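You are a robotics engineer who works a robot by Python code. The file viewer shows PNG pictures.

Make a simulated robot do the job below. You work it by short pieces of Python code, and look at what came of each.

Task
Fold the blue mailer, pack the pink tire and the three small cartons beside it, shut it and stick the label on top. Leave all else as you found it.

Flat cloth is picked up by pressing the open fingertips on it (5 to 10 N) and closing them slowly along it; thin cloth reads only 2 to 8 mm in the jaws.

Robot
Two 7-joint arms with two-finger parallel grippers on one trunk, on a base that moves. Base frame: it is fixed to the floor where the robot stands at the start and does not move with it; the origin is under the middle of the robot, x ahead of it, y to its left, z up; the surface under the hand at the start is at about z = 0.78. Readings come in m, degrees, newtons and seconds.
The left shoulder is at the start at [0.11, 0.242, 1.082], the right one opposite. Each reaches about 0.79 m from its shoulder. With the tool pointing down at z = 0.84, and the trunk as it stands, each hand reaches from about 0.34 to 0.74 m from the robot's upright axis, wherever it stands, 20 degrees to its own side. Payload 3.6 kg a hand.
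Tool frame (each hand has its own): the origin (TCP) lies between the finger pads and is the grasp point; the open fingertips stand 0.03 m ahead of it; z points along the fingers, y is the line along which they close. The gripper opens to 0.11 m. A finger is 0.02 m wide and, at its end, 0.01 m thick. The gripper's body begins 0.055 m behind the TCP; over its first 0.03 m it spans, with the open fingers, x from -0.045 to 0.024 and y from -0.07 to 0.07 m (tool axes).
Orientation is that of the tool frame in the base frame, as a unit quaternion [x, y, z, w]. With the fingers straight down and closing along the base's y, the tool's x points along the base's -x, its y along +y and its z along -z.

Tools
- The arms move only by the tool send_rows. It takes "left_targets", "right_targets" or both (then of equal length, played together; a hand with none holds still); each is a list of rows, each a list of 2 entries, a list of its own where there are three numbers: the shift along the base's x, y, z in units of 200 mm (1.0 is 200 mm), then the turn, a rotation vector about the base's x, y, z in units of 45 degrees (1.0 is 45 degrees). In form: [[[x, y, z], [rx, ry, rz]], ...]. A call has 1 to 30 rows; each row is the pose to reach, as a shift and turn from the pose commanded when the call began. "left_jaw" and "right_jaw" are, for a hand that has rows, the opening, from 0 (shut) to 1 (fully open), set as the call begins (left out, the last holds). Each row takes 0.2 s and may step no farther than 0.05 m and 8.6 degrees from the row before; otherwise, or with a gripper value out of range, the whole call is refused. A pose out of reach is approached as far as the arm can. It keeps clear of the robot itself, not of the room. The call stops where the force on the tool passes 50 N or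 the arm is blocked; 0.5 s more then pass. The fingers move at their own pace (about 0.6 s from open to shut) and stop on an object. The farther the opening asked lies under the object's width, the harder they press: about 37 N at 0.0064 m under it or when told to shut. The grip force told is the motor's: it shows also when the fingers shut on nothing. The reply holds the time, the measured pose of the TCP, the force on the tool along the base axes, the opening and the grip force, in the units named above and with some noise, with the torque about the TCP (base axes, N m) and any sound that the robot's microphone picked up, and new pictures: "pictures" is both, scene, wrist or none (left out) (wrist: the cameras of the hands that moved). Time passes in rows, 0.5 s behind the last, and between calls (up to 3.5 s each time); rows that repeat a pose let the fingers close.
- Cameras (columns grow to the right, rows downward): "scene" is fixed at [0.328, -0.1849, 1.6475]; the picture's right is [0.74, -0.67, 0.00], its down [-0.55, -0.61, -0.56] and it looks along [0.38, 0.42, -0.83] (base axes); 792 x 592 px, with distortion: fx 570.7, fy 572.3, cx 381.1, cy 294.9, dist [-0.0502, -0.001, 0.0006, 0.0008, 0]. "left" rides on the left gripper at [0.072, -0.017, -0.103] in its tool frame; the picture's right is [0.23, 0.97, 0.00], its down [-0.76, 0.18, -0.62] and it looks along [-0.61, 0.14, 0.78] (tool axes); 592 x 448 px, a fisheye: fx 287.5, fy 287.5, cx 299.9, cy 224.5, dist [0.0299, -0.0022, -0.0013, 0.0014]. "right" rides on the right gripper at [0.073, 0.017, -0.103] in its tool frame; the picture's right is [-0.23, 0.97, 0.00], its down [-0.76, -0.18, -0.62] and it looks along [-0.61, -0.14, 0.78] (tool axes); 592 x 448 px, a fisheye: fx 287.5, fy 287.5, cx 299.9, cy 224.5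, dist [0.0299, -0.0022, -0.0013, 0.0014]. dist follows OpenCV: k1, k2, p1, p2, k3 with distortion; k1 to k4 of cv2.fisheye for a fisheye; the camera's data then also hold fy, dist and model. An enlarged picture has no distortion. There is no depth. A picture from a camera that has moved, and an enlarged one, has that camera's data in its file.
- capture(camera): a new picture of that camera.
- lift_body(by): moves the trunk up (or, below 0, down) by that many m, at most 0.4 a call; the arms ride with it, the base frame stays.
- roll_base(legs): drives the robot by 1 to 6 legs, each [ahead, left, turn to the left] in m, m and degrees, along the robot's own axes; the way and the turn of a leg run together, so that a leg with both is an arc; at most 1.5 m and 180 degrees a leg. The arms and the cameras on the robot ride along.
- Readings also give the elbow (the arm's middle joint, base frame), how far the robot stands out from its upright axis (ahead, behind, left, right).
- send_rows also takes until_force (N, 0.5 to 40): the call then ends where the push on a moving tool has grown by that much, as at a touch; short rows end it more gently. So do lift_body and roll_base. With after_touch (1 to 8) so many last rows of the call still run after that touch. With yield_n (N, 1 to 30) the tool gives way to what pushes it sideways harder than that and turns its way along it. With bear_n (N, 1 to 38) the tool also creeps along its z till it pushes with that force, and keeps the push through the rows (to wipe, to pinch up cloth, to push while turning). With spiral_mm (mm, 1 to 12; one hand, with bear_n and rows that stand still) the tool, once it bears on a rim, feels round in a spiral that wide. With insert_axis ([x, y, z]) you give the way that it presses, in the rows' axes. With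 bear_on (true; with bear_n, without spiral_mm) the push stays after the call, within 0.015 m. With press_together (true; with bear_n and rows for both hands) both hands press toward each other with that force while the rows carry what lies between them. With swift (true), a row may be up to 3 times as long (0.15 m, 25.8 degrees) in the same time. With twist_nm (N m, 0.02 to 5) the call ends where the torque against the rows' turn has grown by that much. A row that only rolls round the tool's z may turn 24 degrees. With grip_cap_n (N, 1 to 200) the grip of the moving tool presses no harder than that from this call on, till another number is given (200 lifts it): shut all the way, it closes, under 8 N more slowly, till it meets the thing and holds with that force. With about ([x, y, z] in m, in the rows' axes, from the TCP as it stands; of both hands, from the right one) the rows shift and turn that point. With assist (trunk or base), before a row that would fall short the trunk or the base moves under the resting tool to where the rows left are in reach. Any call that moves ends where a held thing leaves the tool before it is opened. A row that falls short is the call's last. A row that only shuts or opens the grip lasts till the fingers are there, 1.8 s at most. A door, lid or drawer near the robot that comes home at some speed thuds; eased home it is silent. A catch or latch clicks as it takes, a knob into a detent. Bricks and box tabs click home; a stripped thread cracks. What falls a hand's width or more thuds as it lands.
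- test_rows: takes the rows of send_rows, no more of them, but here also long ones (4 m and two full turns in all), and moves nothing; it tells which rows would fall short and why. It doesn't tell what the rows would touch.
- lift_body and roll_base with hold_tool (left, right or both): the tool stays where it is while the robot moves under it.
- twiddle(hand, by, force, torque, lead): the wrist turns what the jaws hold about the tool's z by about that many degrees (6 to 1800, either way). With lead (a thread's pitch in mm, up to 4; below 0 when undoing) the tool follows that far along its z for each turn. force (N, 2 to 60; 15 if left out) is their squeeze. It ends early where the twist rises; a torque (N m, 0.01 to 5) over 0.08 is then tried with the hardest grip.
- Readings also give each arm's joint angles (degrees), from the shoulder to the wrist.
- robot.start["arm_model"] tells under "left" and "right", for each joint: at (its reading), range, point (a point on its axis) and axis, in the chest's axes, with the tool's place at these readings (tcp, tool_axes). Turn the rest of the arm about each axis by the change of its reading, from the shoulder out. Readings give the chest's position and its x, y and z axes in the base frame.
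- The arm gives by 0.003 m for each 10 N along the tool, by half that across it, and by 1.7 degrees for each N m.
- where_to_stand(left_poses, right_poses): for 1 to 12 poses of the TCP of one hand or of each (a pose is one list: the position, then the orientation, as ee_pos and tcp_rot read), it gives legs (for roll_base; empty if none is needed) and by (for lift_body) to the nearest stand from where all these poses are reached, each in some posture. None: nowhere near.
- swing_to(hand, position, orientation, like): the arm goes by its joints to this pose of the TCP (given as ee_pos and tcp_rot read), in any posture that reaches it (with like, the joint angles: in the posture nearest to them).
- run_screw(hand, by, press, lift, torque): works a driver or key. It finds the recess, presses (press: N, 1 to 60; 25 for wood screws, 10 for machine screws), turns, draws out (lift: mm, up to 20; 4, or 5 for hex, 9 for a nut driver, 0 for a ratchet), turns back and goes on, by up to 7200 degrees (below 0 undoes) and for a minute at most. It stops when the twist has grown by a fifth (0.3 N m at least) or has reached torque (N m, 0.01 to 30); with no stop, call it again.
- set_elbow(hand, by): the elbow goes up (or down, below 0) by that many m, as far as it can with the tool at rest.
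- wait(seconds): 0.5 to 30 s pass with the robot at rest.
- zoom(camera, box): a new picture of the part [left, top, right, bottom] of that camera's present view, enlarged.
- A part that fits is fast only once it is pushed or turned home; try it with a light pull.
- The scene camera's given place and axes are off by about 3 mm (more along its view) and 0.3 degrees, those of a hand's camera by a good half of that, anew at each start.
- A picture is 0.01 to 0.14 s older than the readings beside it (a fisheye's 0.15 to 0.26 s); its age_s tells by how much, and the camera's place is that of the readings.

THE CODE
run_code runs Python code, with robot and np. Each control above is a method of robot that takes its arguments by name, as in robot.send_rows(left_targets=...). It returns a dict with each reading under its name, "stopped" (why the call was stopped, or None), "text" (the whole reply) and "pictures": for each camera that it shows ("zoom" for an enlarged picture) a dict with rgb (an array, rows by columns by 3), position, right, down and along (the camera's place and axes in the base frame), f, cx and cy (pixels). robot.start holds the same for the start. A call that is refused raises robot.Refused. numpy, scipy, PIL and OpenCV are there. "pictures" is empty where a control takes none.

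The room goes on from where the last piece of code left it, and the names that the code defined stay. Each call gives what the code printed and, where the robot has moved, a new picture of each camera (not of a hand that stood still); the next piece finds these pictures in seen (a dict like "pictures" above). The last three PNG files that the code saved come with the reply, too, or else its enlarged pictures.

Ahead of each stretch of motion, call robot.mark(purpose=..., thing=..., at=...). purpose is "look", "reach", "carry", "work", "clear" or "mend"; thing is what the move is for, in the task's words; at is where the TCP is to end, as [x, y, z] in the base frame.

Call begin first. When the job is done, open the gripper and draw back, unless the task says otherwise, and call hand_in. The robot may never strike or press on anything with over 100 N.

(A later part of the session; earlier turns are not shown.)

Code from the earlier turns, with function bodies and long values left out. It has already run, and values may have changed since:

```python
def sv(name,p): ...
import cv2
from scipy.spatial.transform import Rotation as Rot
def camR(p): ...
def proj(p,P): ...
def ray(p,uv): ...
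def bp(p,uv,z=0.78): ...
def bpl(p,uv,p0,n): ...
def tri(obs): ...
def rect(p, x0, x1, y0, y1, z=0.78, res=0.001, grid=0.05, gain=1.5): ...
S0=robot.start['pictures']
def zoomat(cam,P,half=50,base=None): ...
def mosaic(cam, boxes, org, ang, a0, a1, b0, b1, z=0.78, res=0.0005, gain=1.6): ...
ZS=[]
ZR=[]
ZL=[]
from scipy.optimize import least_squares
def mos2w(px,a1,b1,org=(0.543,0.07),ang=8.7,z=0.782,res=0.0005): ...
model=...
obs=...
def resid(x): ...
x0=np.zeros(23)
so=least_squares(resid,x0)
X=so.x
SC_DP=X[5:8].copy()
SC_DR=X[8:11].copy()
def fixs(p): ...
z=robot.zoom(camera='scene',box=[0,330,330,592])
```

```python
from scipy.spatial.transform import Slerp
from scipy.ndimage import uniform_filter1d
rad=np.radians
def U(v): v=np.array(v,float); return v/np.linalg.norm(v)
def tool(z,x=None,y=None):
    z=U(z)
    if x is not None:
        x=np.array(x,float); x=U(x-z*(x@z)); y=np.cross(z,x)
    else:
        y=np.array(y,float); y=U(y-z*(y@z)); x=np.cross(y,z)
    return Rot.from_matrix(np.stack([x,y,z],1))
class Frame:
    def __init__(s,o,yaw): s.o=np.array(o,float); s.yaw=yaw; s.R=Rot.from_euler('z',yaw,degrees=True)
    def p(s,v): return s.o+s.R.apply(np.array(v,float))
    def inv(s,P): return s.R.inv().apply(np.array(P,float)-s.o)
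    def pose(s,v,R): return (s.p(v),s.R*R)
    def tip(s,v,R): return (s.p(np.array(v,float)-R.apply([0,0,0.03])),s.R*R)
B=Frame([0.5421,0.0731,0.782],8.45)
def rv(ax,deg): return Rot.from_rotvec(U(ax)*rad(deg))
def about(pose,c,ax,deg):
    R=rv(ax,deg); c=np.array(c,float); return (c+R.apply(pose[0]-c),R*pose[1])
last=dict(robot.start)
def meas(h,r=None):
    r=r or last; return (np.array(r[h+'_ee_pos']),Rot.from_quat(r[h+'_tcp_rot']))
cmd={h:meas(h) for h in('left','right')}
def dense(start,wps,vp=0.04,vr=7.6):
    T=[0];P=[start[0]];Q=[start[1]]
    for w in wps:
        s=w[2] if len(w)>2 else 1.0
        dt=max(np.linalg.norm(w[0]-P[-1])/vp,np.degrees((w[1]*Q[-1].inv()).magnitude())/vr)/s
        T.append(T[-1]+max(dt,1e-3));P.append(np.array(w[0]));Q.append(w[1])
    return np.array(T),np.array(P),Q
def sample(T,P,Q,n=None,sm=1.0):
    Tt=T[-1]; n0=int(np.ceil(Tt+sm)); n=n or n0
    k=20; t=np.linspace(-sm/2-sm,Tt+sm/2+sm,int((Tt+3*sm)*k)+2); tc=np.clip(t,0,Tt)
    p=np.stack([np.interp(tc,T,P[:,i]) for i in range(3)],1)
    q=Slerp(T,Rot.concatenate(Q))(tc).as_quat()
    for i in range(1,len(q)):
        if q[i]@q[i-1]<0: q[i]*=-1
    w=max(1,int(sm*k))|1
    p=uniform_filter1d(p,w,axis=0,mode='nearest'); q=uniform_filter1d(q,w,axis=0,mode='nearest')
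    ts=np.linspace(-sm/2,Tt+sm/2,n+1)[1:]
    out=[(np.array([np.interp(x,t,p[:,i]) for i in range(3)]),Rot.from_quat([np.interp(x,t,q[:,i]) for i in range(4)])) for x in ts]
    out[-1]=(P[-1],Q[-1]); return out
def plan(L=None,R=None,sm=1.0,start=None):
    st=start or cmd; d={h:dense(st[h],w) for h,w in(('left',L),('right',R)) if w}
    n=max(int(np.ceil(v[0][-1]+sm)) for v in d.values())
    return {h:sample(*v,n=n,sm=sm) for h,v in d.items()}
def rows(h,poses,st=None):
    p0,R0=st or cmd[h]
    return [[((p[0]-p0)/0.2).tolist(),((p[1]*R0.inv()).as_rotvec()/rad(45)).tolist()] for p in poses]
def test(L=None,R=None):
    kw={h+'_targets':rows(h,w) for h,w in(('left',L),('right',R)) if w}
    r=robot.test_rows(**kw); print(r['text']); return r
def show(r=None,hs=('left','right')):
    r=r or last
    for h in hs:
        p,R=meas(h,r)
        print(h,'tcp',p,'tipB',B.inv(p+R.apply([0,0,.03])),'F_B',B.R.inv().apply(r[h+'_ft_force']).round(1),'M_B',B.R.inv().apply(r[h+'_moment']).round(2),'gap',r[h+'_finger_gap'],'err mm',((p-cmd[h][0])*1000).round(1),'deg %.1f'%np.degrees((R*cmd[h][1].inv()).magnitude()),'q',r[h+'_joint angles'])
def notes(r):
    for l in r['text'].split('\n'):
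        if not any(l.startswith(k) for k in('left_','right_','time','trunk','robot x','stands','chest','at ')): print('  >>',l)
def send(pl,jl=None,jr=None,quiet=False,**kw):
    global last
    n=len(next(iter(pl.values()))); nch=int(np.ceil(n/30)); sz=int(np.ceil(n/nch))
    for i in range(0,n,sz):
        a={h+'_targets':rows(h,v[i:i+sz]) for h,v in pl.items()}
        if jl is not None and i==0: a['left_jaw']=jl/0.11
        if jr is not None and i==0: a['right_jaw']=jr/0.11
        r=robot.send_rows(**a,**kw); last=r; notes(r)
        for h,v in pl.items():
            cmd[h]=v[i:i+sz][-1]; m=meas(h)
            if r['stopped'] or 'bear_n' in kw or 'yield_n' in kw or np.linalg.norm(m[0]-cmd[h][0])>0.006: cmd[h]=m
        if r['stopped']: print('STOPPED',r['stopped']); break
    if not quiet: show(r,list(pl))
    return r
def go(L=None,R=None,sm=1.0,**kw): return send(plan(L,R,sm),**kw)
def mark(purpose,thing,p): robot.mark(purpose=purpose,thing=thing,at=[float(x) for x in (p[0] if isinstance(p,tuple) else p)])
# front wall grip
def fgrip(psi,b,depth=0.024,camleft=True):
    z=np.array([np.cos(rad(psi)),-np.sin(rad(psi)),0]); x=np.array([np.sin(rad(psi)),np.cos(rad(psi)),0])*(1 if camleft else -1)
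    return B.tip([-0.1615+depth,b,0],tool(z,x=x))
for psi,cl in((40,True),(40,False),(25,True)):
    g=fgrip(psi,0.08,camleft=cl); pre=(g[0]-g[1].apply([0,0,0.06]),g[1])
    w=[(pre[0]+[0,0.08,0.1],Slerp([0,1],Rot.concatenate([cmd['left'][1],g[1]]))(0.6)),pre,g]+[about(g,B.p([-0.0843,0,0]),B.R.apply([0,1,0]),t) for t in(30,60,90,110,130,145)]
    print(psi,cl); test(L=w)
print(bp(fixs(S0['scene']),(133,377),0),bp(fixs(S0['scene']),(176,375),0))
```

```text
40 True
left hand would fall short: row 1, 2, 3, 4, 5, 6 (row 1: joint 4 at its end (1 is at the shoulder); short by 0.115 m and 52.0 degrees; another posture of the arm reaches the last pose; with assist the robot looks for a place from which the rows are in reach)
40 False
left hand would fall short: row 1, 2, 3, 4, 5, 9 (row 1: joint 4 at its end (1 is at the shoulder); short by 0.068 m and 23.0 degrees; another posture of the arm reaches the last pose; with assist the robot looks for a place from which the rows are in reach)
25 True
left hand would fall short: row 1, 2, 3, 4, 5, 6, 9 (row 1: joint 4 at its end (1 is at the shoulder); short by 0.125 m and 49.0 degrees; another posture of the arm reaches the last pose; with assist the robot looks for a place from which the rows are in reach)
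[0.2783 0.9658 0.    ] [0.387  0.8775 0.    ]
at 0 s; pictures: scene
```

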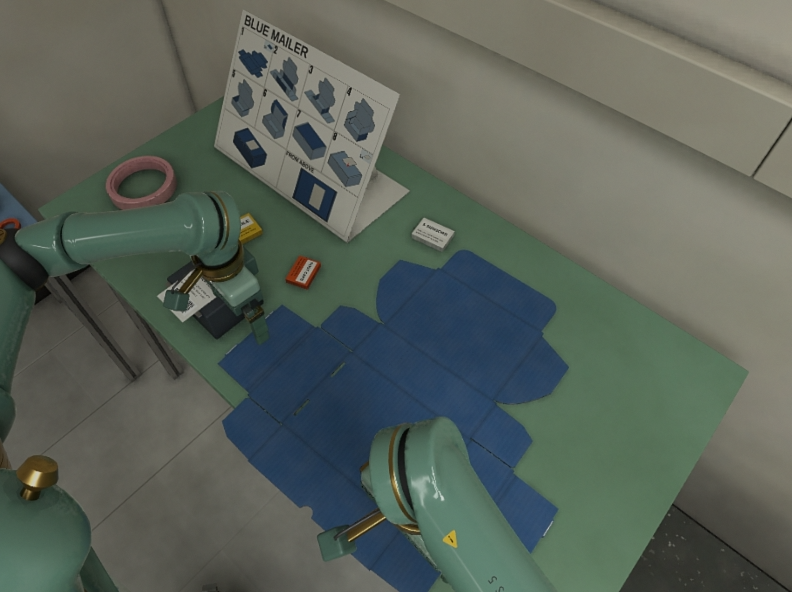

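```python
AM=robot.start['arm_model']
def chest(r=None):
    r=r or last; return np.array(r['chest position']),np.array(r['chest axes']).T
def rodr(a,t):
    K=np.array([[0,-a[2],a[1]],[a[2],0,-a[0]],[-a[1],a[0],0]]); return np.eye(3)+np.sin(t)*K+(1-np.cos(t))*K@K
AX={h:[U(a) for a in AM[h]['axis']] for h in AM}; PT={h:np.array(AM[h]['point']) for h in AM}
def fk(h,q,ch=None):
    cp,cR=ch or chest(); R=cR.copy(); t=cp.copy(); pts=[];axs=[]
    for i in range(7):
        pts.append(R@PT[h][i]+t); axs.append(R@AX[h][i])
        Ri=rodr(AX[h][i],rad(q[i]-AM[h]['at'][i])); t=R@(PT[h][i]-Ri@PT[h][i])+t; R=R@Ri
    return R@np.array(AM[h]['tcp'])+t,R@np.array(AM[h]['tool_axes']).T,np.array(pts),np.array(axs)
def ik(h,pose,q0,ch=None,it=60,cent=0.03):
    q=np.array(q0,float); rg=np.array(AM[h]['range']); Rt=pose[1].as_matrix(); mid=rg.mean(1); half=(rg[:,1]-rg[:,0])/2
    for k in range(it):
        p,R,pts,axs=fk(h,q,ch); e=np.r_[pose[0]-p,0.25*cv2.Rodrigues(Rt@R.T)[0].ravel()]
        if np.linalg.norm(e)<2e-4 and k>8: break
        J=np.vstack([np.cross(axs,p-pts).T,0.25*axs.T])
        for _ in range(2):
            Jp=J.T@np.linalg.inv(J@J.T+1e-4*np.eye(6))
            dq=Jp@e+(np.eye(7)-Jp@J)@(-cent*((q-mid)/half)**5*(k<it-10))
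            bad=((q<=rg[:,0]+1)&(dq<0))|((q>=rg[:,1]-1)&(dq>0))
            if not bad.any(): break
            J[:,bad]=0
        dq=np.degrees(dq); dq*=min(1,15/max(np.abs(dq).max(),1e-9)); q=np.clip(q+dq,rg[:,0]+1,rg[:,1]-1)
    return q,np.linalg.norm(e)
def track(h,poses,q0=None,ch=None,pr=3):
    q=q0 if q0 is not None else last[h+'_joint angles']; worst=0
    for i,p in enumerate(poses):
        q,e=ik(h,p,q,ch); worst=max(worst,e)
        if pr and (i%pr==0 or i==len(poses)-1):
            pts=fk(h,q,ch)[2]; print(i,q.round(0),'err %.3f'%e,'elb',pts[3].round(2),'wr',pts[5].round(2))
    return q,worst
for h in AM: print(fk(h,last[h+'_joint angles'])[0],last[h+'_ee_pos'])
rng=np.random.default_rng(0)
def allik(h,pose,ch=None,n=30):
    rg=np.array(AM[h]['range']); out=[]
    for _ in range(n):
        q,e=ik(h,pose,rng.uniform(rg[:,0],rg[:,1]),ch,it=90,cent=0.2)
        if e<1e-3 and all(np.abs(q-o).max()>25 for o in out): out.append(q)
    for q in out: print('   ',q.round(0),'elb',fk(h,q,ch)[2][3].round(2))
    return out
for psi,cl in((40,True),(40,False),(20,True),(20,False)):
    g=fgrip(psi,0.08,camleft=cl); print(psi,cl,g[0]); allik('left',g)
    print(robot.where_to_stand(left_poses=[list(p[0])+list(p[1].as_quat()) for p in [g]+[about(g,B.p([-0.0843,0,0]),B.R.apply([0,1,0]),t) for t in(45,90,130)]])['text'])
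```

```text
[0.4863 0.3278 0.9162] [0.486, 0.3273, 0.9157]
[ 0.4452 -0.0997  1.0036] [0.4457, -0.0994, 1.003]
40 True [0.3688 0.1477 0.782 ]
    [ 168.  132.  143.  128.   69.   28. -155.] elb [0.03 0.46 0.87]
    [ -27.  -10.    7.  128. -101.   50.  -19.] elb [-0.07  0.19  0.83]
    [ -26.  -15.   10.  128.  105.  -57. -171.] elb [-0.07  0.17  0.83]
    [  36.   61.  -94.  128.   75.   66. -171.] elb [0.17 0.5  0.92]
    [ -18.   40.  -27.  128.   59.   18. -143.] elb [-0.    0.43  0.86]
    [-26.  20. -11. 128. 128. -14. 156.] elb [-0.06  0.34  0.84]
    [-23.  31. -18. 128.  14.   9. -97.] elb [-0.03  0.39  0.85]
    [  52.   59. -112.  128.  -62.  -76.   50.] elb [0.21 0.5  0.93]
    [169. 132. 142. 128. -95. -29.  39.] elb [0.04 0.46 0.87]
    [ -2.  54. -50. 128. -86. -39.  38.] elb [0.07 0.48 0.89]
    [ -21.   35.  -22.  128. -130.  -12.   59.] elb [-0.02  0.41  0.85]
legs: [[0.075, 0.0, 0.0]]
by: 0.1
40 False [0.3688 0.1477 0.782 ]
    [-26.  20. -11. 128. -59.  15. 149.] elb [-0.06  0.34  0.84]
    [ 169.  132.  142.  128.  -96.  -29. -141.] elb [0.04 0.46 0.87]
    [  59.   58. -121.  128.   74.   82.    5.] elb [0.23 0.49 0.94]
    [  65.   55. -128.  128.  -55.  -87. -125.] elb [0.25 0.48 0.94]
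    [ 35.  61. -93. 128.  75.  65.  10.] elb [0.17 0.5  0.92]
    [ -16.   43.  -31.  128. -105.  -22. -138.] elb [0.01 0.44 0.86]
    [-27.  -9.   6. 128. 105. -49.   6.] elb [-0.07  0.2   0.83]
    [ -26.  -17.   11.  128. -107.   59.  158.] elb [-0.06  0.16  0.83]
    [169. 132. 142. 128.  70.  29.  24.] elb [0.04 0.46 0.87]
legs: [[0.075, 0.0, 0.0]]
by: 0.1
20 True [0.3649 0.138  0.782 ]
    [-33.  -3. -12. 128. 144. -10. 120.] elb [-0.1   0.22  0.85]
    [-34. -11.  -7. 128. -72.  19. -42.] elb [-0.1   0.18  0.86]
    [-32.  -0. -14. 128. -21.   9. -84.] elb [-0.1   0.23  0.85]
    [  47.   46. -112.  128.  -39. -110.   49.] elb [0.23 0.45 0.88]
    [ -29.   11.  -20.  128.   53.   14. -156.] elb [-0.08  0.29  0.84]
    [  61.   40. -128.  128.   66.  128.  151.] elb [0.28 0.42 0.89]
    [ 21.  48. -83. 128. -56. -85.  34.] elb [0.14 0.45 0.85]
legs: [[0.075, 0.0, 0.0]]
by: 0.1
20 False [0.3649 0.138  0.782 ]
    [-34.  -8.  -9. 128. -63.  15. 132.] elb [-0.1   0.19  0.86]
    [ 169.  144.  134.  128.  -78.  -51. -160.] elb [0.01 0.41 0.83]
    [  62.   39. -129.  128.  -21. -130. -116.] elb [0.28 0.42 0.89]
    [ 24.  48. -87. 128.  74.  88. -16.] elb [0.15 0.45 0.86]
    [-30.   8. -19. 128.  45.  12.  32.] elb [-0.09  0.28  0.84]
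    [-18.  29. -36. 128.  74.  39.  -2.] elb [-0.02  0.38  0.83]
    [-34. -13.  -6. 128. 116. -21. -30.] elb [-0.1   0.17  0.86]
    [167. 145. 137. 128.  75.  48.  -6.] elb [0.01 0.4  0.83]
    [  63.   39. -130.  128.   65.  131.  -30.] elb [0.29 0.42 0.9 ]
    [ -28.   14.  -23.  128. -111.  -18. -155.] elb [-0.08  0.3   0.84]
legs: [[0.075, 0.0, 0.0]]
by: 0.1
at 0 s; pictures: scene
```

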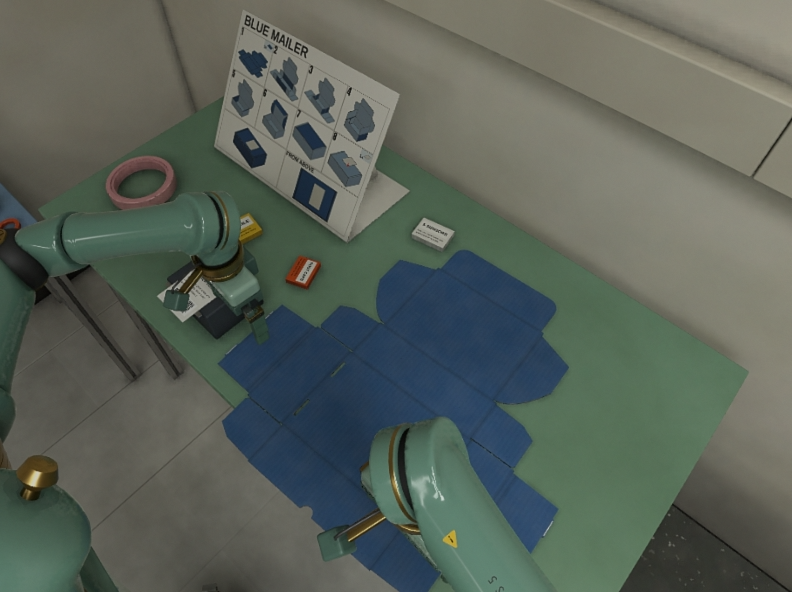

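```python
def fold(g,angs): return [about(g,B.p([-0.0843,0,0]),B.R.apply([0,1,0]),t) for t in angs]
for psi,cl,q0 in((40,True,[52,59,-112,128,-62,-76,50]),(40,True,[36,61,-94,128,75,66,-171]),(40,False,[35,61,-93,128,75,65,10]),(40,False,[50,58,-110,128,-60,-76,-125])):
    g=fgrip(psi,0.08,camleft=cl); print(psi,cl); track('left',fold(g,range(0,141,5)),q0,pr=4)
```

```text
40 True
0 [  50.   60. -111.  128.  -63.  -75.   49.] err 0.000 elb [0.21 0.5  0.93] wr [0.21 0.25 0.78]
4 [  52.   67. -103.  142.  -40.  -61.   38.] err 0.000 elb [0.2  0.52 0.96] wr [0.22 0.25 0.86]
8 [ 32.  69. -62. 143.   4. -39.   8.] err 0.027 elb [0.16 0.52 0.96] wr [0.28 0.26 0.9 ]
12 [ 35.  65. -43. 143.  64. -58.  -9.] err 0.011 elb [0.18 0.52 0.95] wr [0.33 0.27 0.97]
16 [ 50.  62. -46. 133.  96. -70.  -7.] err 0.000 elb [0.22 0.51 0.96] wr [0.39 0.27 1.  ]
20 [ 60.  56. -51. 117. 122. -83.  -6.] err 0.000 elb [0.26 0.49 0.96] wr [0.46 0.29 1.  ]
24 [ 67.  49. -56.  97. 142. -97.  -2.] err 0.000 elb [0.3  0.46 0.96] wr [0.54 0.3  0.97]
28 [  70.   39.  -61.   75.  162. -115.    5.] err 0.000 elb [0.33 0.42 0.95] wr [0.59 0.3  0.92]
40 True
0 [  34.   61.  -92.  128.   75.   65. -170.] err 0.000 elb [0.17 0.5  0.92] wr [0.21 0.25 0.78]
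4 [  87.   57. -142.  142.   99.   82. -169.] err 0.000 elb [0.28 0.49 1.  ] wr [0.22 0.25 0.86]
8 [  69.   71. -103.  143.  148.   43. -171.] err 0.027 elb [0.21 0.53 1.  ] wr [0.28 0.26 0.9 ]
12 [ 121.   59. -146.  143.  163.   37. -143.] err 0.025 elb [0.28 0.5  1.11] wr [0.32 0.26 0.95]
16 [ 136.   57. -146.  133.   84.  -19.   -7.] err 0.020 elb [0.28 0.49 1.16] wr [0.39 0.28 1.  ]
20 [ 115.   59. -119.  117.  135.  -47.  -31.] err 0.000 elb [0.29 0.5  1.1 ] wr [0.46 0.29 1.  ]
24 [  99.   53. -102.   97.  156.  -73.  -25.] err 0.000 elb [0.32 0.47 1.06] wr [0.54 0.3  0.97]
28 [  72.   40.  -64.   75.  163. -113.    3.] err 0.000 elb [0.33 0.42 0.95] wr [0.59 0.3  0.92]
40 False
0 [ 34.  61. -92. 128.  75.  65.  10.] err 0.000 elb [0.17 0.5  0.92] wr [0.21 0.25 0.78]
4 [ 40.  68. -89. 142. 110.  56.   3.] err 0.000 elb [0.17 0.52 0.95] wr [0.22 0.25 0.86]
8 [ 48.  71. -80. 143. 156.  41.  -2.] err 0.027 elb [0.18 0.53 0.98] wr [0.28 0.26 0.9 ]
12 [ 121.   59. -146.  143.  163.   37.   37.] err 0.025 elb [0.28 0.5  1.11] wr [0.32 0.26 0.95]
16 [ 136.   57. -146.  133.   83.  -19.  171.] err 0.020 elb [0.28 0.49 1.16] wr [0.39 0.28 1.  ]
20 [ 119.   58. -124.  117.  137.  -45.  147.] err 0.000 elb [0.3  0.49 1.11] wr [0.46 0.29 1.  ]
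24 [ 105.   52. -110.   97.  160.  -70.  151.] err 0.000 elb [0.33 0.47 1.07] wr [0.54 0.3  0.97]
28 [ 79.  45. -79.  79. 163. -98. 171.] err 0.019 elb [0.33 0.44 0.98] wr [0.58 0.3  0.92]
40 False
0 [  50.   60. -111.  128.  -63.  -75. -131.] err 0.000 elb [0.21 0.5  0.93] wr [0.21 0.25 0.78]
4 [  55.   67. -106.  142.  -39.  -62. -141.] err 0.000 elb [0.2  0.52 0.96] wr [0.22 0.25 0.86]
8 [  56.   72.  -88.  143.   -6.  -41. -156.] err 0.027 elb [0.19 0.53 0.99] wr [0.28 0.26 0.9 ]
12 [  87.   72. -101.  143.   47.  -41. -171.] err 0.011 elb [0.23 0.53 1.04] wr [0.33 0.27 0.97]
16 [ 135.   55. -146.  135.   69.  -20. -171.] err 0.011 elb [0.29 0.49 1.16] wr [0.38 0.27 1.  ]
20 [  39.   34.  -17.  117.  124. -122. -168.] err 0.000 elb [0.25 0.41 0.85] wr [0.46 0.29 1.  ]
24 [  49.   33.  -24.   97.  141. -129. -161.] err 0.000 elb [0.28 0.4  0.87] wr [0.54 0.3  0.97]
28 [  57.   30.  -34.   75.  158. -136. -155.] err 0.000 elb [0.32 0.38 0.89] wr [0.59 0.3  0.92]
at 0 s; pictures: none, as the robot has not moved
```

```python
g=fgrip(40,0.08)
mark('reach','blue mailer, front wall',g)
last=robot.lift_body(by=0.07); print(last['text'])
cmd={h:meas(h) for h in('left','right')}
track('left',fold(g,range(0,141,5)),[50,60,-111,128,-63,-75,49],pr=4)
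```

```text
time: 1.4
left_ee_pos: [0.4875, 0.3283, 0.9833]
left_tcp_rot: [0.0, 1.0, 0.0, -0.001]
left_ft_force: [0.3, 0.3, 0.1]
left_moment: [0.0, 0.01, -0.05]
left_finger_gap: 0.1101
left_gripper_force: 0.0
left_joint angles: [95.8, 61.7, -80.2, 105.0, 129.7, -118.7, 83.3]
left_elbow: [0.2545, 0.5065, 1.1463]
right_ee_pos: [0.446, -0.0995, 1.0719]
right_tcp_rot: [-0.001, 1.0, -0.001, -0.001]
right_ft_force: [0.4, -0.8, 0.6]
right_moment: [-0.04, 0.03, 0.02]
right_finger_gap: 0.11
right_gripper_force: 0.1
right_joint angles: [126.1, 29.4, -100.8, 107.0, -100.4, 104.0, -138.0]
right_elbow: [0.3442, -0.3685, 1.2723]
trunk travel left (down, up): [-0.27, 0.493]
robot x, y, heading: [-0.0023, -0.0024, -0.2]
stands out: [0.539, 0.27, 0.572, 0.433]
chest position: [0.0638, -0.0002, 1.1545]
chest axes: [[0.9839, 0.0, -0.1786], [0.0, 1.0, -0.0002], [0.1786, 0.0002, 0.9839]]
0 [  44.   52. -109.  111.  -66.  -75.   60.] err 0.000 elb [0.19 0.47 0.97] wr [0.21 0.25 0.78]
4 [  47.   60. -103.  126.  -48.  -57.   48.] err 0.000 elb [0.18 0.5  1.  ] wr [0.22 0.25 0.86]
8 [ 56.  65. -99. 134. -14. -45.  33.] err 0.000 elb [0.19 0.51 1.04] wr [0.26 0.25 0.92]
12 [  75.   66. -104.  133.   30.  -35.   15.] err 0.000 elb [0.22 0.51 1.08] wr [0.32 0.26 0.97]
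16 [  94.   61. -113.  122.   85.  -31.  -16.] err 0.000 elb [0.25 0.5  1.12] wr [0.39 0.27 1.  ]
20 [  89.   55. -103.  105.  129.  -51.  -34.] err 0.000 elb [0.28 0.48 1.1 ] wr [0.46 0.29 1.  ]
24 [ 80.  46. -92.  83. 151. -78. -29.] err 0.000 elb [0.31 0.44 1.07] wr [0.54 0.3  0.97]
28 [  67.   30.  -68.   53.  162. -117.   -8.] err 0.000 elb [0.33 0.38 1.  ] wr [0.59 0.3  0.92]
at 1 s; pictures: scene, right, left
```

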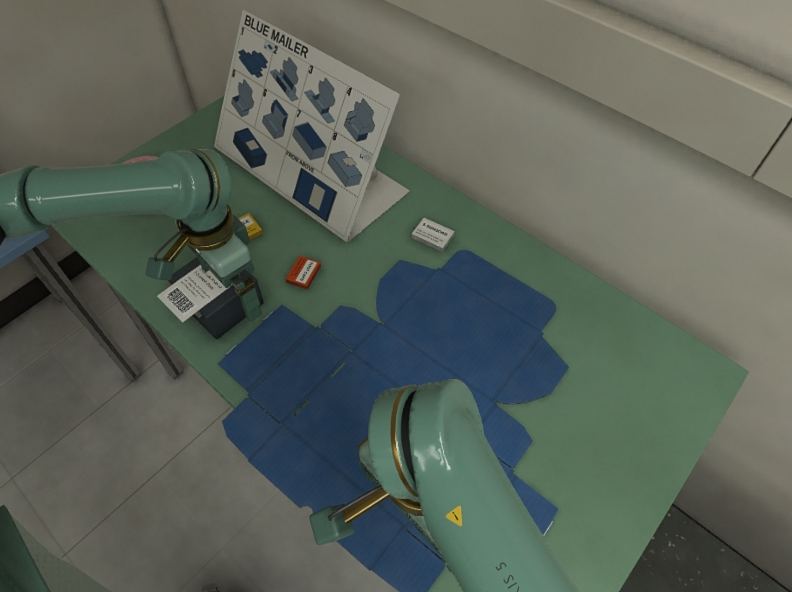

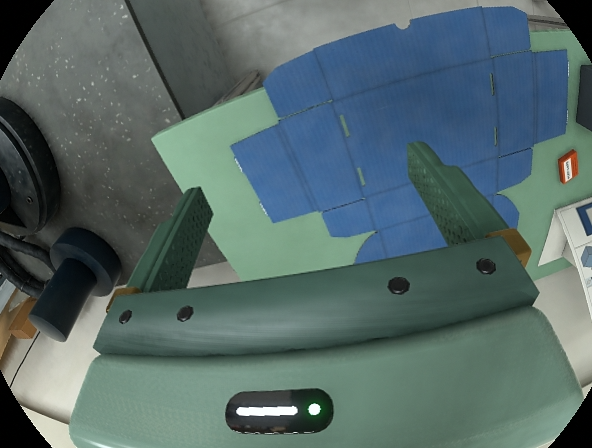

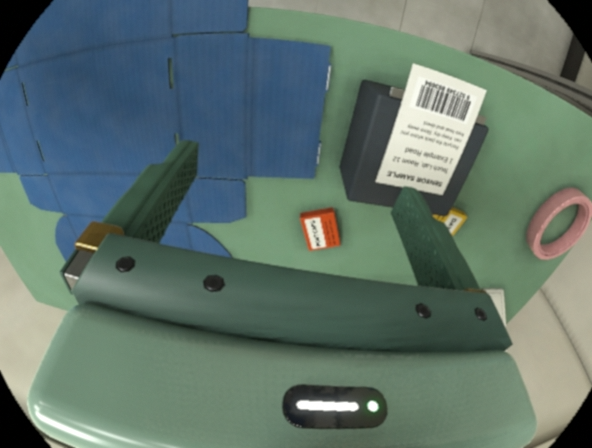

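```python
def boxpts(lo,hi): return np.array([[x,y,z] for x in(lo[0],hi[0]) for y in(lo[1],hi[1]) for z in(lo[2],hi[2])])
EDG=[(i,j) for i in range(8) for j in range(i+1,8) if bin(i^j).count('1')==1]
def gboxes(h,g):
    s=-1 if h=='left' else 1
    return [((-.01,g/2,-.01),(.01,g/2+.01,.03)),((-.01,-g/2-.01,-.01),(.01,-g/2,.03)),
      ((-.011,g/2,-.055),(.011,g/2+.015,-.01)),((-.011,-g/2-.015,-.055),(.011,-g/2,-.01)),
      ((-.024,-.07,-.075),(.024,.07,-.055)),((-.03,-.05,-.125),(.03,.05,-.075)),((-.065,-.022,-.12),(-.024,.022,-.075)),
      ((.065,s*.02-.018,-.132),(.10,s*.02+.018,-.096)),((-.045,-.045,-.24),(.045,.045,-.125))]
def drawg(im,p,h,pose,g,col=(255,255,0)):
    for lo,hi in gboxes(h,g):
        uv=proj(p,pose[0]+pose[1].apply(boxpts(lo,hi)))
        for i,j in EDG: cv2.line(im,tuple(uv[i].astype(int)),tuple(uv[j].astype(int)),col,1)
    return im
def br(im,g=1.6): return np.clip(im*g,0,255).astype(np.uint8)
z=fixs(robot.zoom(camera='scene',box=[130,170,310,330])['pictures']['zoom'])
sv('a',np.hstack([br(z['rgb']),drawg(br(z['rgb']),z,'left',meas('left'),.11)]))
S1=dict(seen)
g=fgrip(40,0.08); pre=(g[0]-g[1].apply([0,0,0.045]),g[1])
def mix(A,Bq,t): return Slerp([0,1],Rot.concatenate([A,Bq]))(t)
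f45=fold(pre,[40])[0]
wp=[(np.array([0.40,0.21,0.93]),fold(g,[62])[0][1]),(np.array([0.335,0.17,0.85]),fold(g,[28])[0][1]),(pre[0]+[-0.012,0.005,0.012],fold(g,[4])[0][1]),pre]
pl=plan(L=wp); print(len(pl['left'])); track('left',pl['left'],pr=2)
test(L=pl['left']+[g]+fold(g,[20,40,60,80,100,120,135]))
```

```text
23
0 [  95.   62.  -79.  107.  127. -116.   80.] err 0.000 elb [0.25 0.5  1.14] wr [0.48 0.32 1.17]
2 [  90.   66.  -76.  116.  117. -107.   68.] err 0.000 elb [0.23 0.51 1.13] wr [0.44 0.31 1.16]
4 [ 84.  70. -72. 125. 107. -97.  55.] err 0.000 elb [0.21 0.52 1.12] wr [0.41 0.31 1.15]
6 [ 79.  73. -70. 131.  97. -85.  41.] err 0.000 elb [0.19 0.53 1.12] wr [0.38 0.31 1.13]
8 [ 73.  77. -69. 136.  88. -72.  27.] err 0.000 elb [0.17 0.54 1.12] wr [0.35 0.31 1.11]
10 [ 68.  80. -70. 139.  79. -59.  11.] err 0.000 elb [0.16 0.54 1.12] wr [0.33 0.31 1.09]
12 [ 63.  82. -71. 140.  74. -46.  -7.] err 0.000 elb [0.15 0.55 1.12] wr [0.32 0.32 1.07]
14 [ 54.  82. -72. 143.  49. -35.  -8.] err 0.000 elb [0.14 0.55 1.11] wr [0.29 0.31 1.03]
16 [ 23.  77. -60. 143.  -4. -34.  14.] err 0.009 elb [0.12 0.54 1.06] wr [0.24 0.29 0.97]
18 [  4.  68. -58. 139. -43. -40.  27.] err 0.000 elb [0.08 0.52 1.01] wr [0.19 0.27 0.91]
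20 [ -3.  61. -57. 126. -81. -43.  47.] err 0.000 elb [0.06 0.5  0.98] wr [0.16 0.27 0.84]
22 [ -0.  54. -60. 113. -98. -50.  60.] err 0.000 elb [0.06 0.48 0.95] wr [0.17 0.27 0.78]
Traceback (most recent call last):
  File "code11", line 24, in <module>
    test(L=pl['left']+[g]+fold(g,[20,40,60,80,100,120,135]))
    ~~~~^^^^^^^^^^^^^^^^^^^^^^^^^^^^^^^^^^^^^^^^^^^^^^^^^^^^
  File "code7", line 55, in test
    r=robot.test_rows(**kw); print(r['text']); return r
Refused: the rows must be a list of 1 to 30 entries
at 1 s; pictures: a.png
```

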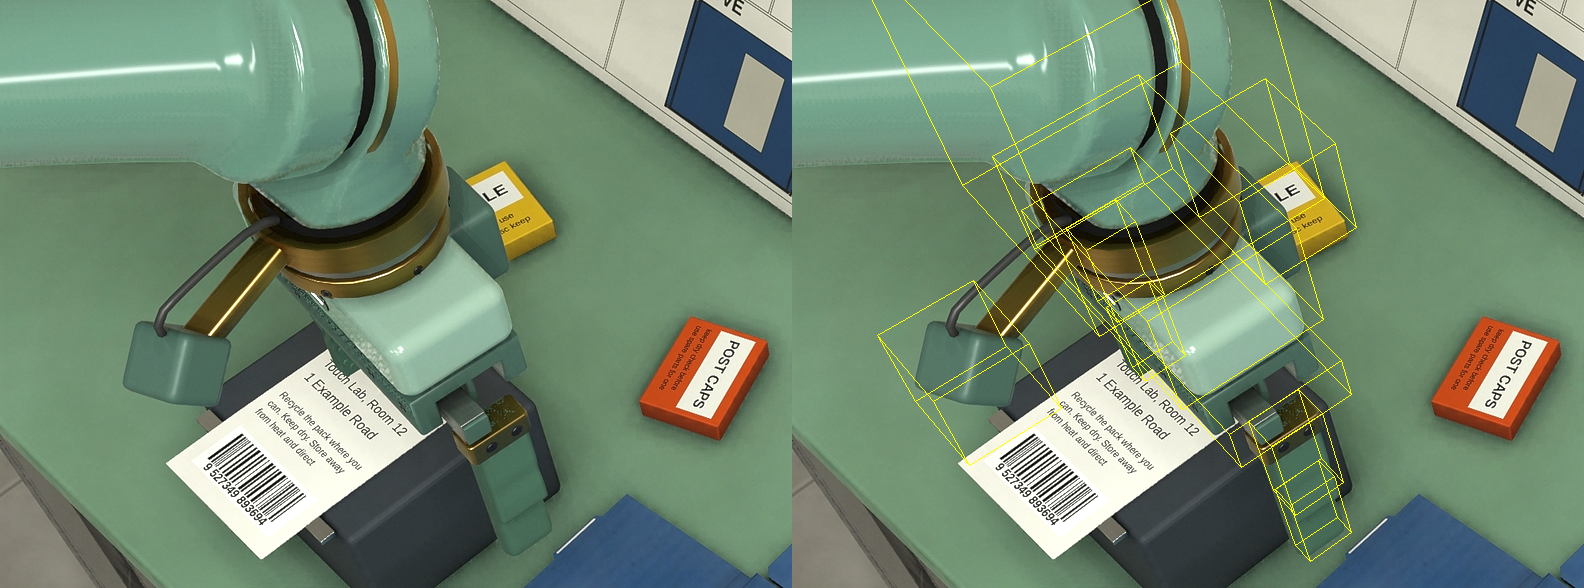

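```python
def gboxes(h,g):
    s=-1 if h=='left' else 1
    return [((-.01,g/2,-.01),(.01,g/2+.01,.03)),((-.01,-g/2-.01,-.01),(.01,-g/2,.03)),
      ((-.011,g/2,-.055),(.011,g/2+.015,-.01)),((-.011,-g/2-.015,-.055),(.011,-g/2,-.01)),
      ((-.024,-.055,-.075),(.024,.055,-.055)),((-.026,-.052,-.125),(.026,.052,-.075)),((-.047,-.025,-.12),(-.024,.025,-.07)),
      ((.064,s*.02-.017,-.13),(.097,s*.02+.017,-.096)),((-.04,-.04,-.23),(.04,.04,-.125))]
pre=(g[0]-g[1].apply([0,0,0.05]),g[1])
wp=[(np.array([0.42,0.20,0.905]),fold(g,[62])[0][1]),(np.array([0.345,0.165,0.83]),fold(g,[28])[0][1]),(pre[0]+[-0.003,0.002,0.006],fold(g,[5])[0][1]),pre]
pl=plan(L=wp); print(len(pl['left'])); track('left',pl['left'],pr=3)
r=test(L=pl['left'][1::2]+[pre,g]+fold(g,[20,40,60,80,100,120,135]))
```

```text
23
0 [  95.   62.  -79.  107.  127. -116.   80.] err 0.000 elb [0.25 0.5  1.14] wr [0.48 0.32 1.17]
3 [  86.   67.  -74.  120.  111. -102.   61.] err 0.000 elb [0.23 0.52 1.12] wr [0.43 0.31 1.15]
6 [ 77.  71. -71. 129.  95. -85.  41.] err 0.000 elb [0.2  0.53 1.11] wr [0.39 0.3  1.12]
9 [ 68.  75. -70. 135.  80. -65.  19.] err 0.000 elb [0.18 0.54 1.1 ] wr [0.35 0.3  1.08]
12 [ 61.  76. -71. 135.  70. -46.  -7.] err 0.000 elb [0.17 0.54 1.09] wr [0.34 0.31 1.05]
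15 [ 40.  75. -69. 140.  20. -35.   4.] err 0.000 elb [0.14 0.54 1.07] wr [0.28 0.29 0.98]
18 [  8.  66. -61. 135. -45. -39.  29.] err 0.000 elb [0.09 0.51 1.  ] wr [0.2  0.27 0.89]
21 [ -0.  57. -61. 117. -93. -50.  57.] err 0.000 elb [0.06 0.49 0.96] wr [0.16 0.27 0.8 ]
22 [  1.  55. -62. 113. -97. -53.  60.] err 0.000 elb [0.06 0.48 0.95] wr [0.16 0.27 0.78]
every row is in reach
at 1 s; pictures: scene
```

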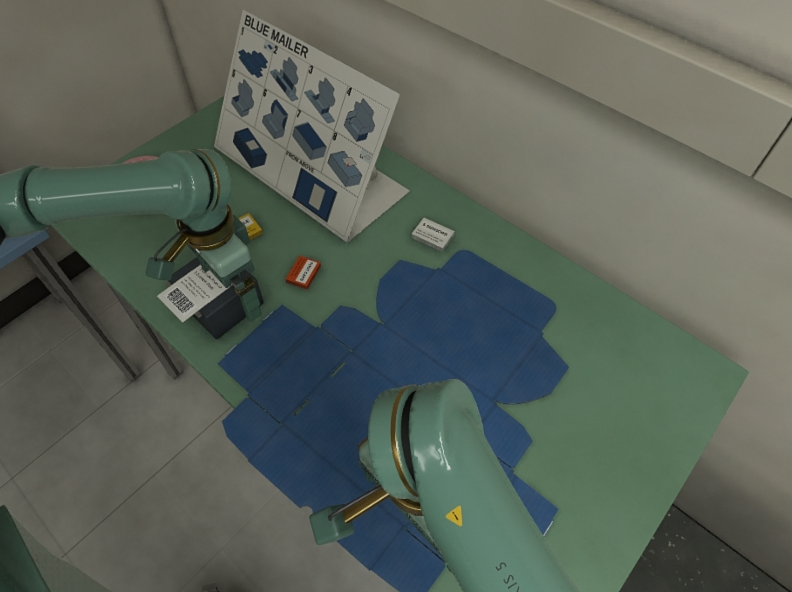

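```python
from scipy.spatial import cKDTree
from matplotlib.path import Path as MP
```

```text
Traceback (most recent call last):
  File "code13", line 3, in <module>
    from matplotlib.path import Path as MP
ModuleNotFoundError: No module named 'matplotlib'
at 1 s; pictures: none, as the robot has not moved
```

```python
from scipy.spatial import cKDTree
def mir(p): return [(a,-b) for a,b in p]
earB=[(.0865,.123),(.0865,.198),(.0905,.2025),(.1435,.2025),(.156,.178),(.1605,.123)]
earF=[(-a,b) for a,b in earB]
dust=[(.1645,.115),(.166,.126),(.172,.139),(.184,.152),(.207,.169),(.234,.1835),(.296,.1835),(.320,.115)]
outer=[(-.0852,.1255),(-.0852,.2038),(.0852,.2038),(.0852,.1255)]
strip=[(-.081,.2038),(-.081,.2103),(.081,.2103),(.081,.2038)]
inner=[(-.081,.2103),(-.078,.286),(.078,.286),(.081,.2103)]
# name: parent, hinge point, axis (valley positive), flat polygon
PAN={'base':(None,None,None,[(-.0843,-.1255),(-.0843,.1255),(.0843,.1255),(.0843,-.1255)]),
'F':('base',(-.0843,0),(0,1,0),[(-.0843,-.123),(-.0843,.123),(-.1617,.123),(-.1617,-.123)]),
'K':('base',(.0843,0),(0,-1,0),[(.0843,-.123),(.0843,.123),(.162,.123),(.162,-.123)]),
'lid':('K',(.162,0),(0,-1,0),[(.162,-.115),(.162,.115),(.3272,.115),(.3272,-.115)]),
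'tuck':('lid',(.3272,0),(0,-1,0),[(.3272,-.11),(.3272,.11),(.378,.11),(.392,.104),(.3985,.09),(.3985,-.09),(.392,-.104),(.378,-.11)])}
for s,n in((1,'L'),(-1,'R')):
    m=(lambda p:p) if s>0 else mir
    PAN['eF'+n]=('F',(0,s*.123),(s,0,0),m(earF)); PAN['eK'+n]=('K',(0,s*.123),(s,0,0),m(earB)); PAN['d'+n]=('lid',(0,s*.115),(s,0,0),m(dust))
    PAN['o'+n]=('base',(0,s*.1255),(s,0,0),m(outer)); PAN['s'+n]=('o'+n,(0,s*.2038),(s,0,0),m(strip)); PAN['i'+n]=('s'+n,(0,s*.2103),(s,0,0),m(inner))
def fillpts(poly,d=0.003):
    P=np.array(poly); out=[]
    for i in range(len(P)):
        a,b=P[i],P[(i+1)%len(P)]; n=max(2,int(np.linalg.norm(b-a)/0.0015)); out+=list(np.linspace(a,b,n))
    c=(P*1000).astype(np.float32)
    for x in np.arange(P[:,0].min(),P[:,0].max(),d):
        for y in np.arange(P[:,1].min(),P[:,1].max(),d):
            if cv2.pointPolygonTest(c,(x*1000,y*1000),False)>0: out.append((x,y))
    return np.c_[np.array(out),np.zeros(len(out))]
PP={k:fillpts(v[3]) for k,v in PAN.items()}
def xforms(ang,F=None):
    F=F or B; T={}
    for k,(par,hp,ax,poly) in PAN.items():
        if par is None: T[k]=(F.R.as_matrix(),F.o); continue
        R,t=T[par]; Ri=rodr(np.array(ax,float),rad(ang.get(k,0))); h=np.array([*hp,0]); T[k]=(R@Ri,R@(h-Ri@h)+t)
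    return T
def ppt(k,ab,ang,F=None,n=0):
    R,t=xforms(ang,F)[k]; return R@np.array([ab[0],ab[1],n])+t
def drawb(im,p,ang,F=None,col=(255,80,80),only=None):
    T=xforms(ang,F)
    for k,v in PAN.items():
        if only and k not in only: continue
        P=np.c_[np.array(v[3]),np.zeros(len(v[3]))]@T[k][0].T+T[k][1]
        Q=np.vstack([np.linspace(P[i],P[(i+1)%len(P)],8) for i in range(len(P))])
        if ((Q-p['position'])@p['along']).min()<0.005 and p.get('model')!='fisheye': continue
        cv2.polylines(im,[(proj(p,Q)*8).astype(np.int32)],True,col,1,cv2.LINE_AA,3)
    return im
GN=['tip+','tip-','fin+','fin-','rail','body','motor','cam','wrist']
def obspts(lo,hi,F=None,d=0.005):
    g=[np.linspace(l,h_,max(2,int((h_-l)/d)+1)) for l,h_ in zip(lo,hi)]; P=np.stack(np.meshgrid(*g,indexing='ij'),-1); m=np.ones(P.shape[:3],bool); m[1:-1,1:-1,1:-1]=False
    return F.p(P[m]) if F else P[m]
OBS={'disp':obspts((0.405,0.385,.78),(0.565,0.53,.85))}
ZT=0.781
def clear(h,pose,g,ang,F=None,thr=0.012,obs=None,skip=()):
    T=xforms(ang,F); Rm=pose[1].as_matrix(); out={}
    sets={k:PP[k]@T[k][0].T+T[k][1] for k in PAN if k not in skip}; sets.update(OBS if obs is None else obs)
    gb=gboxes(h,g)
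    for k,P in sets.items():
        Q=(P-pose[0])@Rm
        for nm,(lo,hi) in zip(GN,gb):
            d=np.maximum(np.array(lo)-Q,Q-np.array(hi)); dd=(np.linalg.norm(np.maximum(d,0),axis=1)+np.minimum(d.max(1),0)).min()
            if dd<thr and dd<out.get(k,(9,))[0]: out[k]=(dd,nm)
    for nm,(lo,hi) in zip(GN,gb):
        W=pose[0]+pose[1].apply(boxpts(lo,hi)); on=W[:,0]>0.418-0.095*W[:,1]-0.005
        if on.any():
            dd=W[on,2].min()-ZT
            if dd<thr and dd<out.get('table',(9,))[0]: out['table']=(dd,nm)
    return {k:'%s %.0f'%(v[1],v[0]*1000) for k,v in out.items()}
for i,p in enumerate(pl['left']+[g]):
    c=clear('left',p,0.04,{},thr=0.025)
    if c: print(i,c)
p=fixs(seen['scene']); sv('a',drawb(br(p['rgb']),p,{}))
```

```text
17 {'F': 'tip- 18', 'eFL': 'tip- 22'}
18 {'F': 'tip- 9', 'eFL': 'tip- 17'}
19 {'F': 'tip- 7', 'eFL': 'tip- 12'}
20 {'F': 'tip- 13', 'eFL': 'tip- 14'}
21 {'F': 'tip- 20', 'eFL': 'tip- 21'}
22 {'F': 'tip+ 21', 'eFL': 'tip+ 22'}
23 {'F': 'tip+ 20', 'eFL': 'fin+ 21'}
at 1 s; pictures: a.png
```

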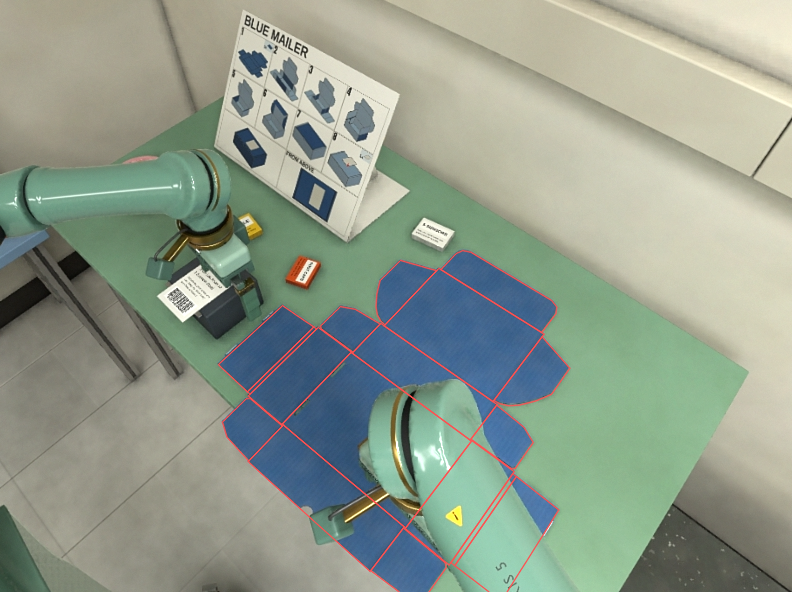

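```python
wp=[(np.array([0.415,0.20,0.905]),fold(g,[62])[0][1]),(np.array([0.335,0.167,0.83]),fold(g,[28])[0][1]),(pre[0]+[-0.006,0.003,0.006],fold(g,[5])[0][1]),pre]
pl=plan(L=wp)
print([clear('left',p,0.03,{},thr=0.015) for p in pl['left'][15:]])
mark('reach','blue mailer, front wall',g)
r=send(pl,jl=0.03)
```

```text
[{}, {}, {}, {}, {'F': 'tip- 13'}, {'F': 'tip- 14', 'eFL': 'tip- 15'}, {}, {}]
  >> left joints allow a turn about the tool's z of: [230.0, -110.0]
left tcp [0.3238 0.1736 0.784 ] tipB [-0.1782  0.1122  0.0021] F_B [0.  0.  0.1] M_B [ 0.    0.   -0.01] gap 0.0299 err mm [-2.4 -0.3  2. ] deg 0.3 q [3.5, 56.2, -66.6, 113.0, -94.9, -55.3, 60.4]
at 6 s; pictures: scene, left
```

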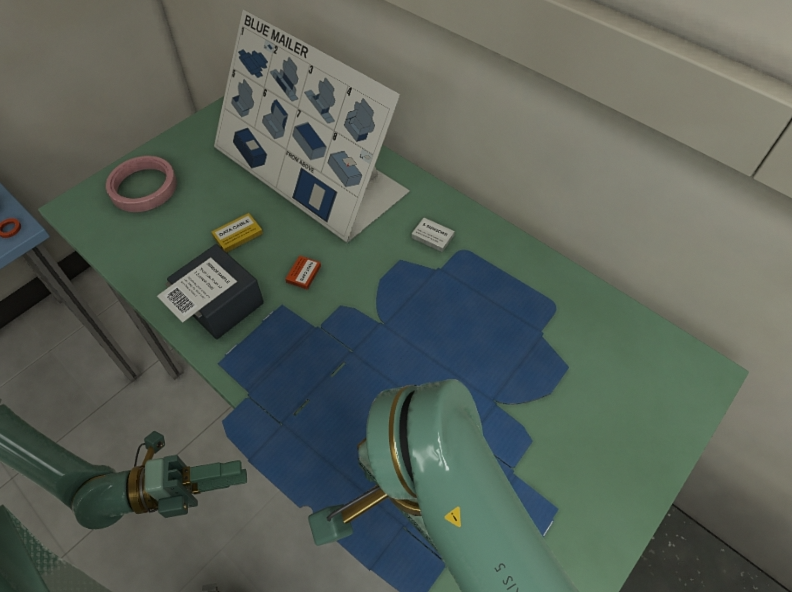

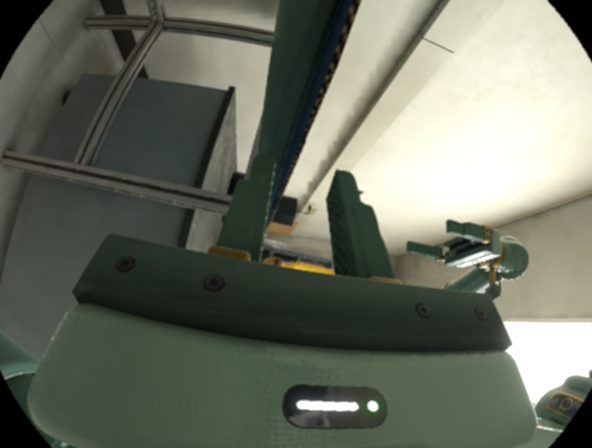

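```python
def snap(c):
    global last
    r=robot.capture(camera=c); p=r['pictures'][c]
    if 'left_ee_pos' in r: last=r
    return fixs(p) if c=='scene' else p
def zm(c,box):
    p=robot.zoom(camera=c,box=[int(v) for v in box])['pictures']['zoom']; return fixs(p) if c=='scene' else p
r=robot.capture(camera='left'); print(r['text']); p=r['pictures']['left']; print(p['position'],p['position']-meas('left')[1].apply([.072,-.017,-.103]),cmd['left'][0])
z=zm('left',[230,0,400,230]); sv('a',np.hstack([br(z['rgb']),drawb(br(z['rgb']),z,{},only=['F','eFL'])]))
print(z['rgb'].shape)
```

```text
taken
[0.274  0.2882 0.7654] [0.3239 0.173  0.7829] [0.3262 0.1739 0.782 ]
(592, 592, 3)
at 6 s; pictures: a.png
```

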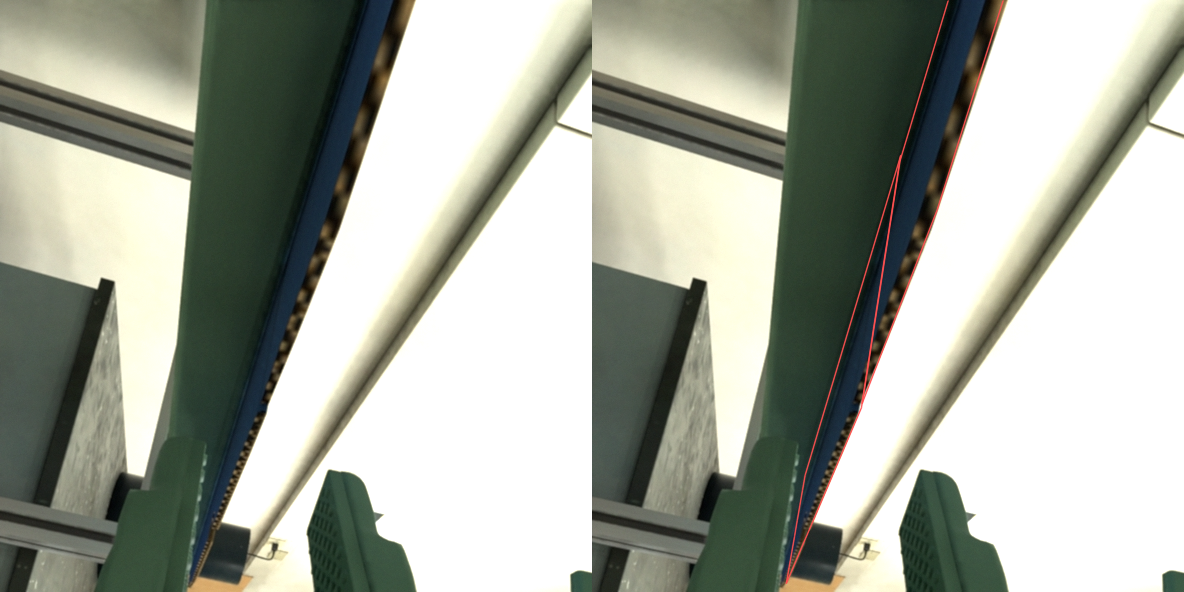

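```python
CAMT={'left':np.array([.072,-.017,-.103]),'right':np.array([.073,.017,-.103])}
def avgpose(h,n=6):
    P=[];Q=[]
    for i in range(n):
        r=robot.test_rows(**{h+'_targets':[[[0,0,0],[0,0,0]]]}) if False else robot.capture(camera=h)
        p=r['pictures'][h]; P.append(p['position']); Q.append(camR(p).T)
    return np.array(P),Q
P_,Q_=avgpose('left'); print(P_)
B=Frame([0.5421,0.0731,0.781],8.45); ZT=0.780
cmd['left']=(np.array([0.3239,0.1733,0.7834]),cmd['left'][1])
g=fgrip(40,0.08)
r=go(L=[(g[0],g[1],0.6)])
mark('work','blue mailer, front wall',g)
r=send({'left':[g]*3},jl=0.0)
```

```text
[[0.274  0.2882 0.7654]
 [0.274  0.2882 0.7654]
 [0.274  0.2882 0.7654]
 [0.274  0.2882 0.7654]
 [0.274  0.2882 0.7654]
 [0.274  0.2882 0.7654]]
  >> left joints allow a turn about the tool's z of: [230.0, -110.0]
left tcp [0.3691 0.1476 0.7824] tipB [-0.1372  0.0798  0.0014] F_B [ 0.2  0.2 -0.2] M_B [0.03 0.03 0.  ] gap 0.0299 err mm [ 0.3 -0.1  1.4] deg 0.2 q [9.1, 50.2, -65.1, 110.1, -91.8, -47.7, 54.8]
  >> left joints allow a turn about the tool's z of: [230.0, -110.0]
left tcp [0.3694 0.1476 0.7828] tipB [-0.1369  0.0798  0.0017] F_B [-0.4 -0.4  0.4] M_B [0.05 0.05 0.  ] gap 0.0027 err mm [ 0.6 -0.1  1.8] deg 0.3 q [9.1, 50.3, -65.0, 110.3, -91.6, -47.6, 54.6]
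at 9 s; pictures: scene, left
```

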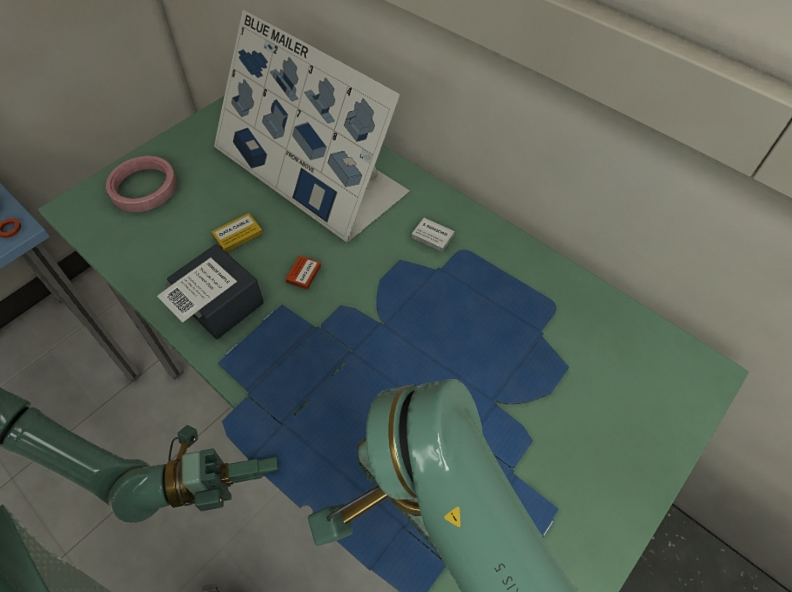

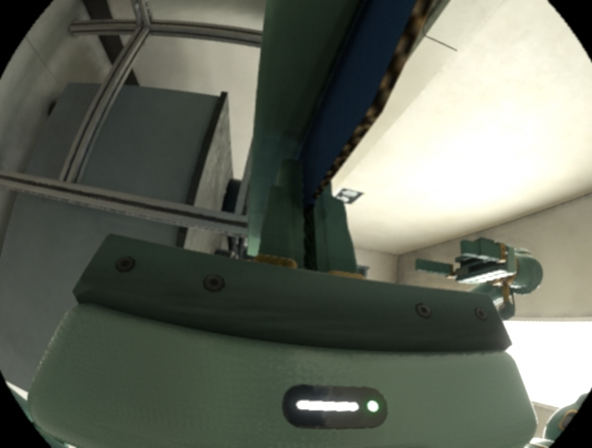

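```python
_n=notes
def notes(r):
    for l in r['text'].split('\n'):
        if not any(l.startswith(k) for k in('left_','right_','time','trunk','robot x','stands','chest','at ','left joints allow','right joints allow')): print('  >>',l)
cmd['left']=(cmd['left'][0]+[0.0003,0,0.0015],cmd['left'][1])
w=[(p[0],p[1],0.8) for p in fold(g,range(10,121,5))]
mark('work','blue mailer, front wall',w[-1])
pl=plan(L=w); pl['left']+= [pl['left'][-1]]*2
r=send(pl)
print(r['left_gripper_force'],r['chest position'])
```

```text
left tcp [0.4821 0.1648 0.849 ] tipB [-0.0572  0.0801  0.0481] F_B [0.3 1.1 2.3] M_B [-0.01 -0.15 -0.06] gap 0.0027 err mm [0.3 0.3 2. ] deg 0.6 q [75.5, 45.6, -85.4, 82.4, 148.1, -80.4, -26.7]
37.0 [0.0635, -0.0006, 1.1563]
at 13 s; pictures: scene, left
```

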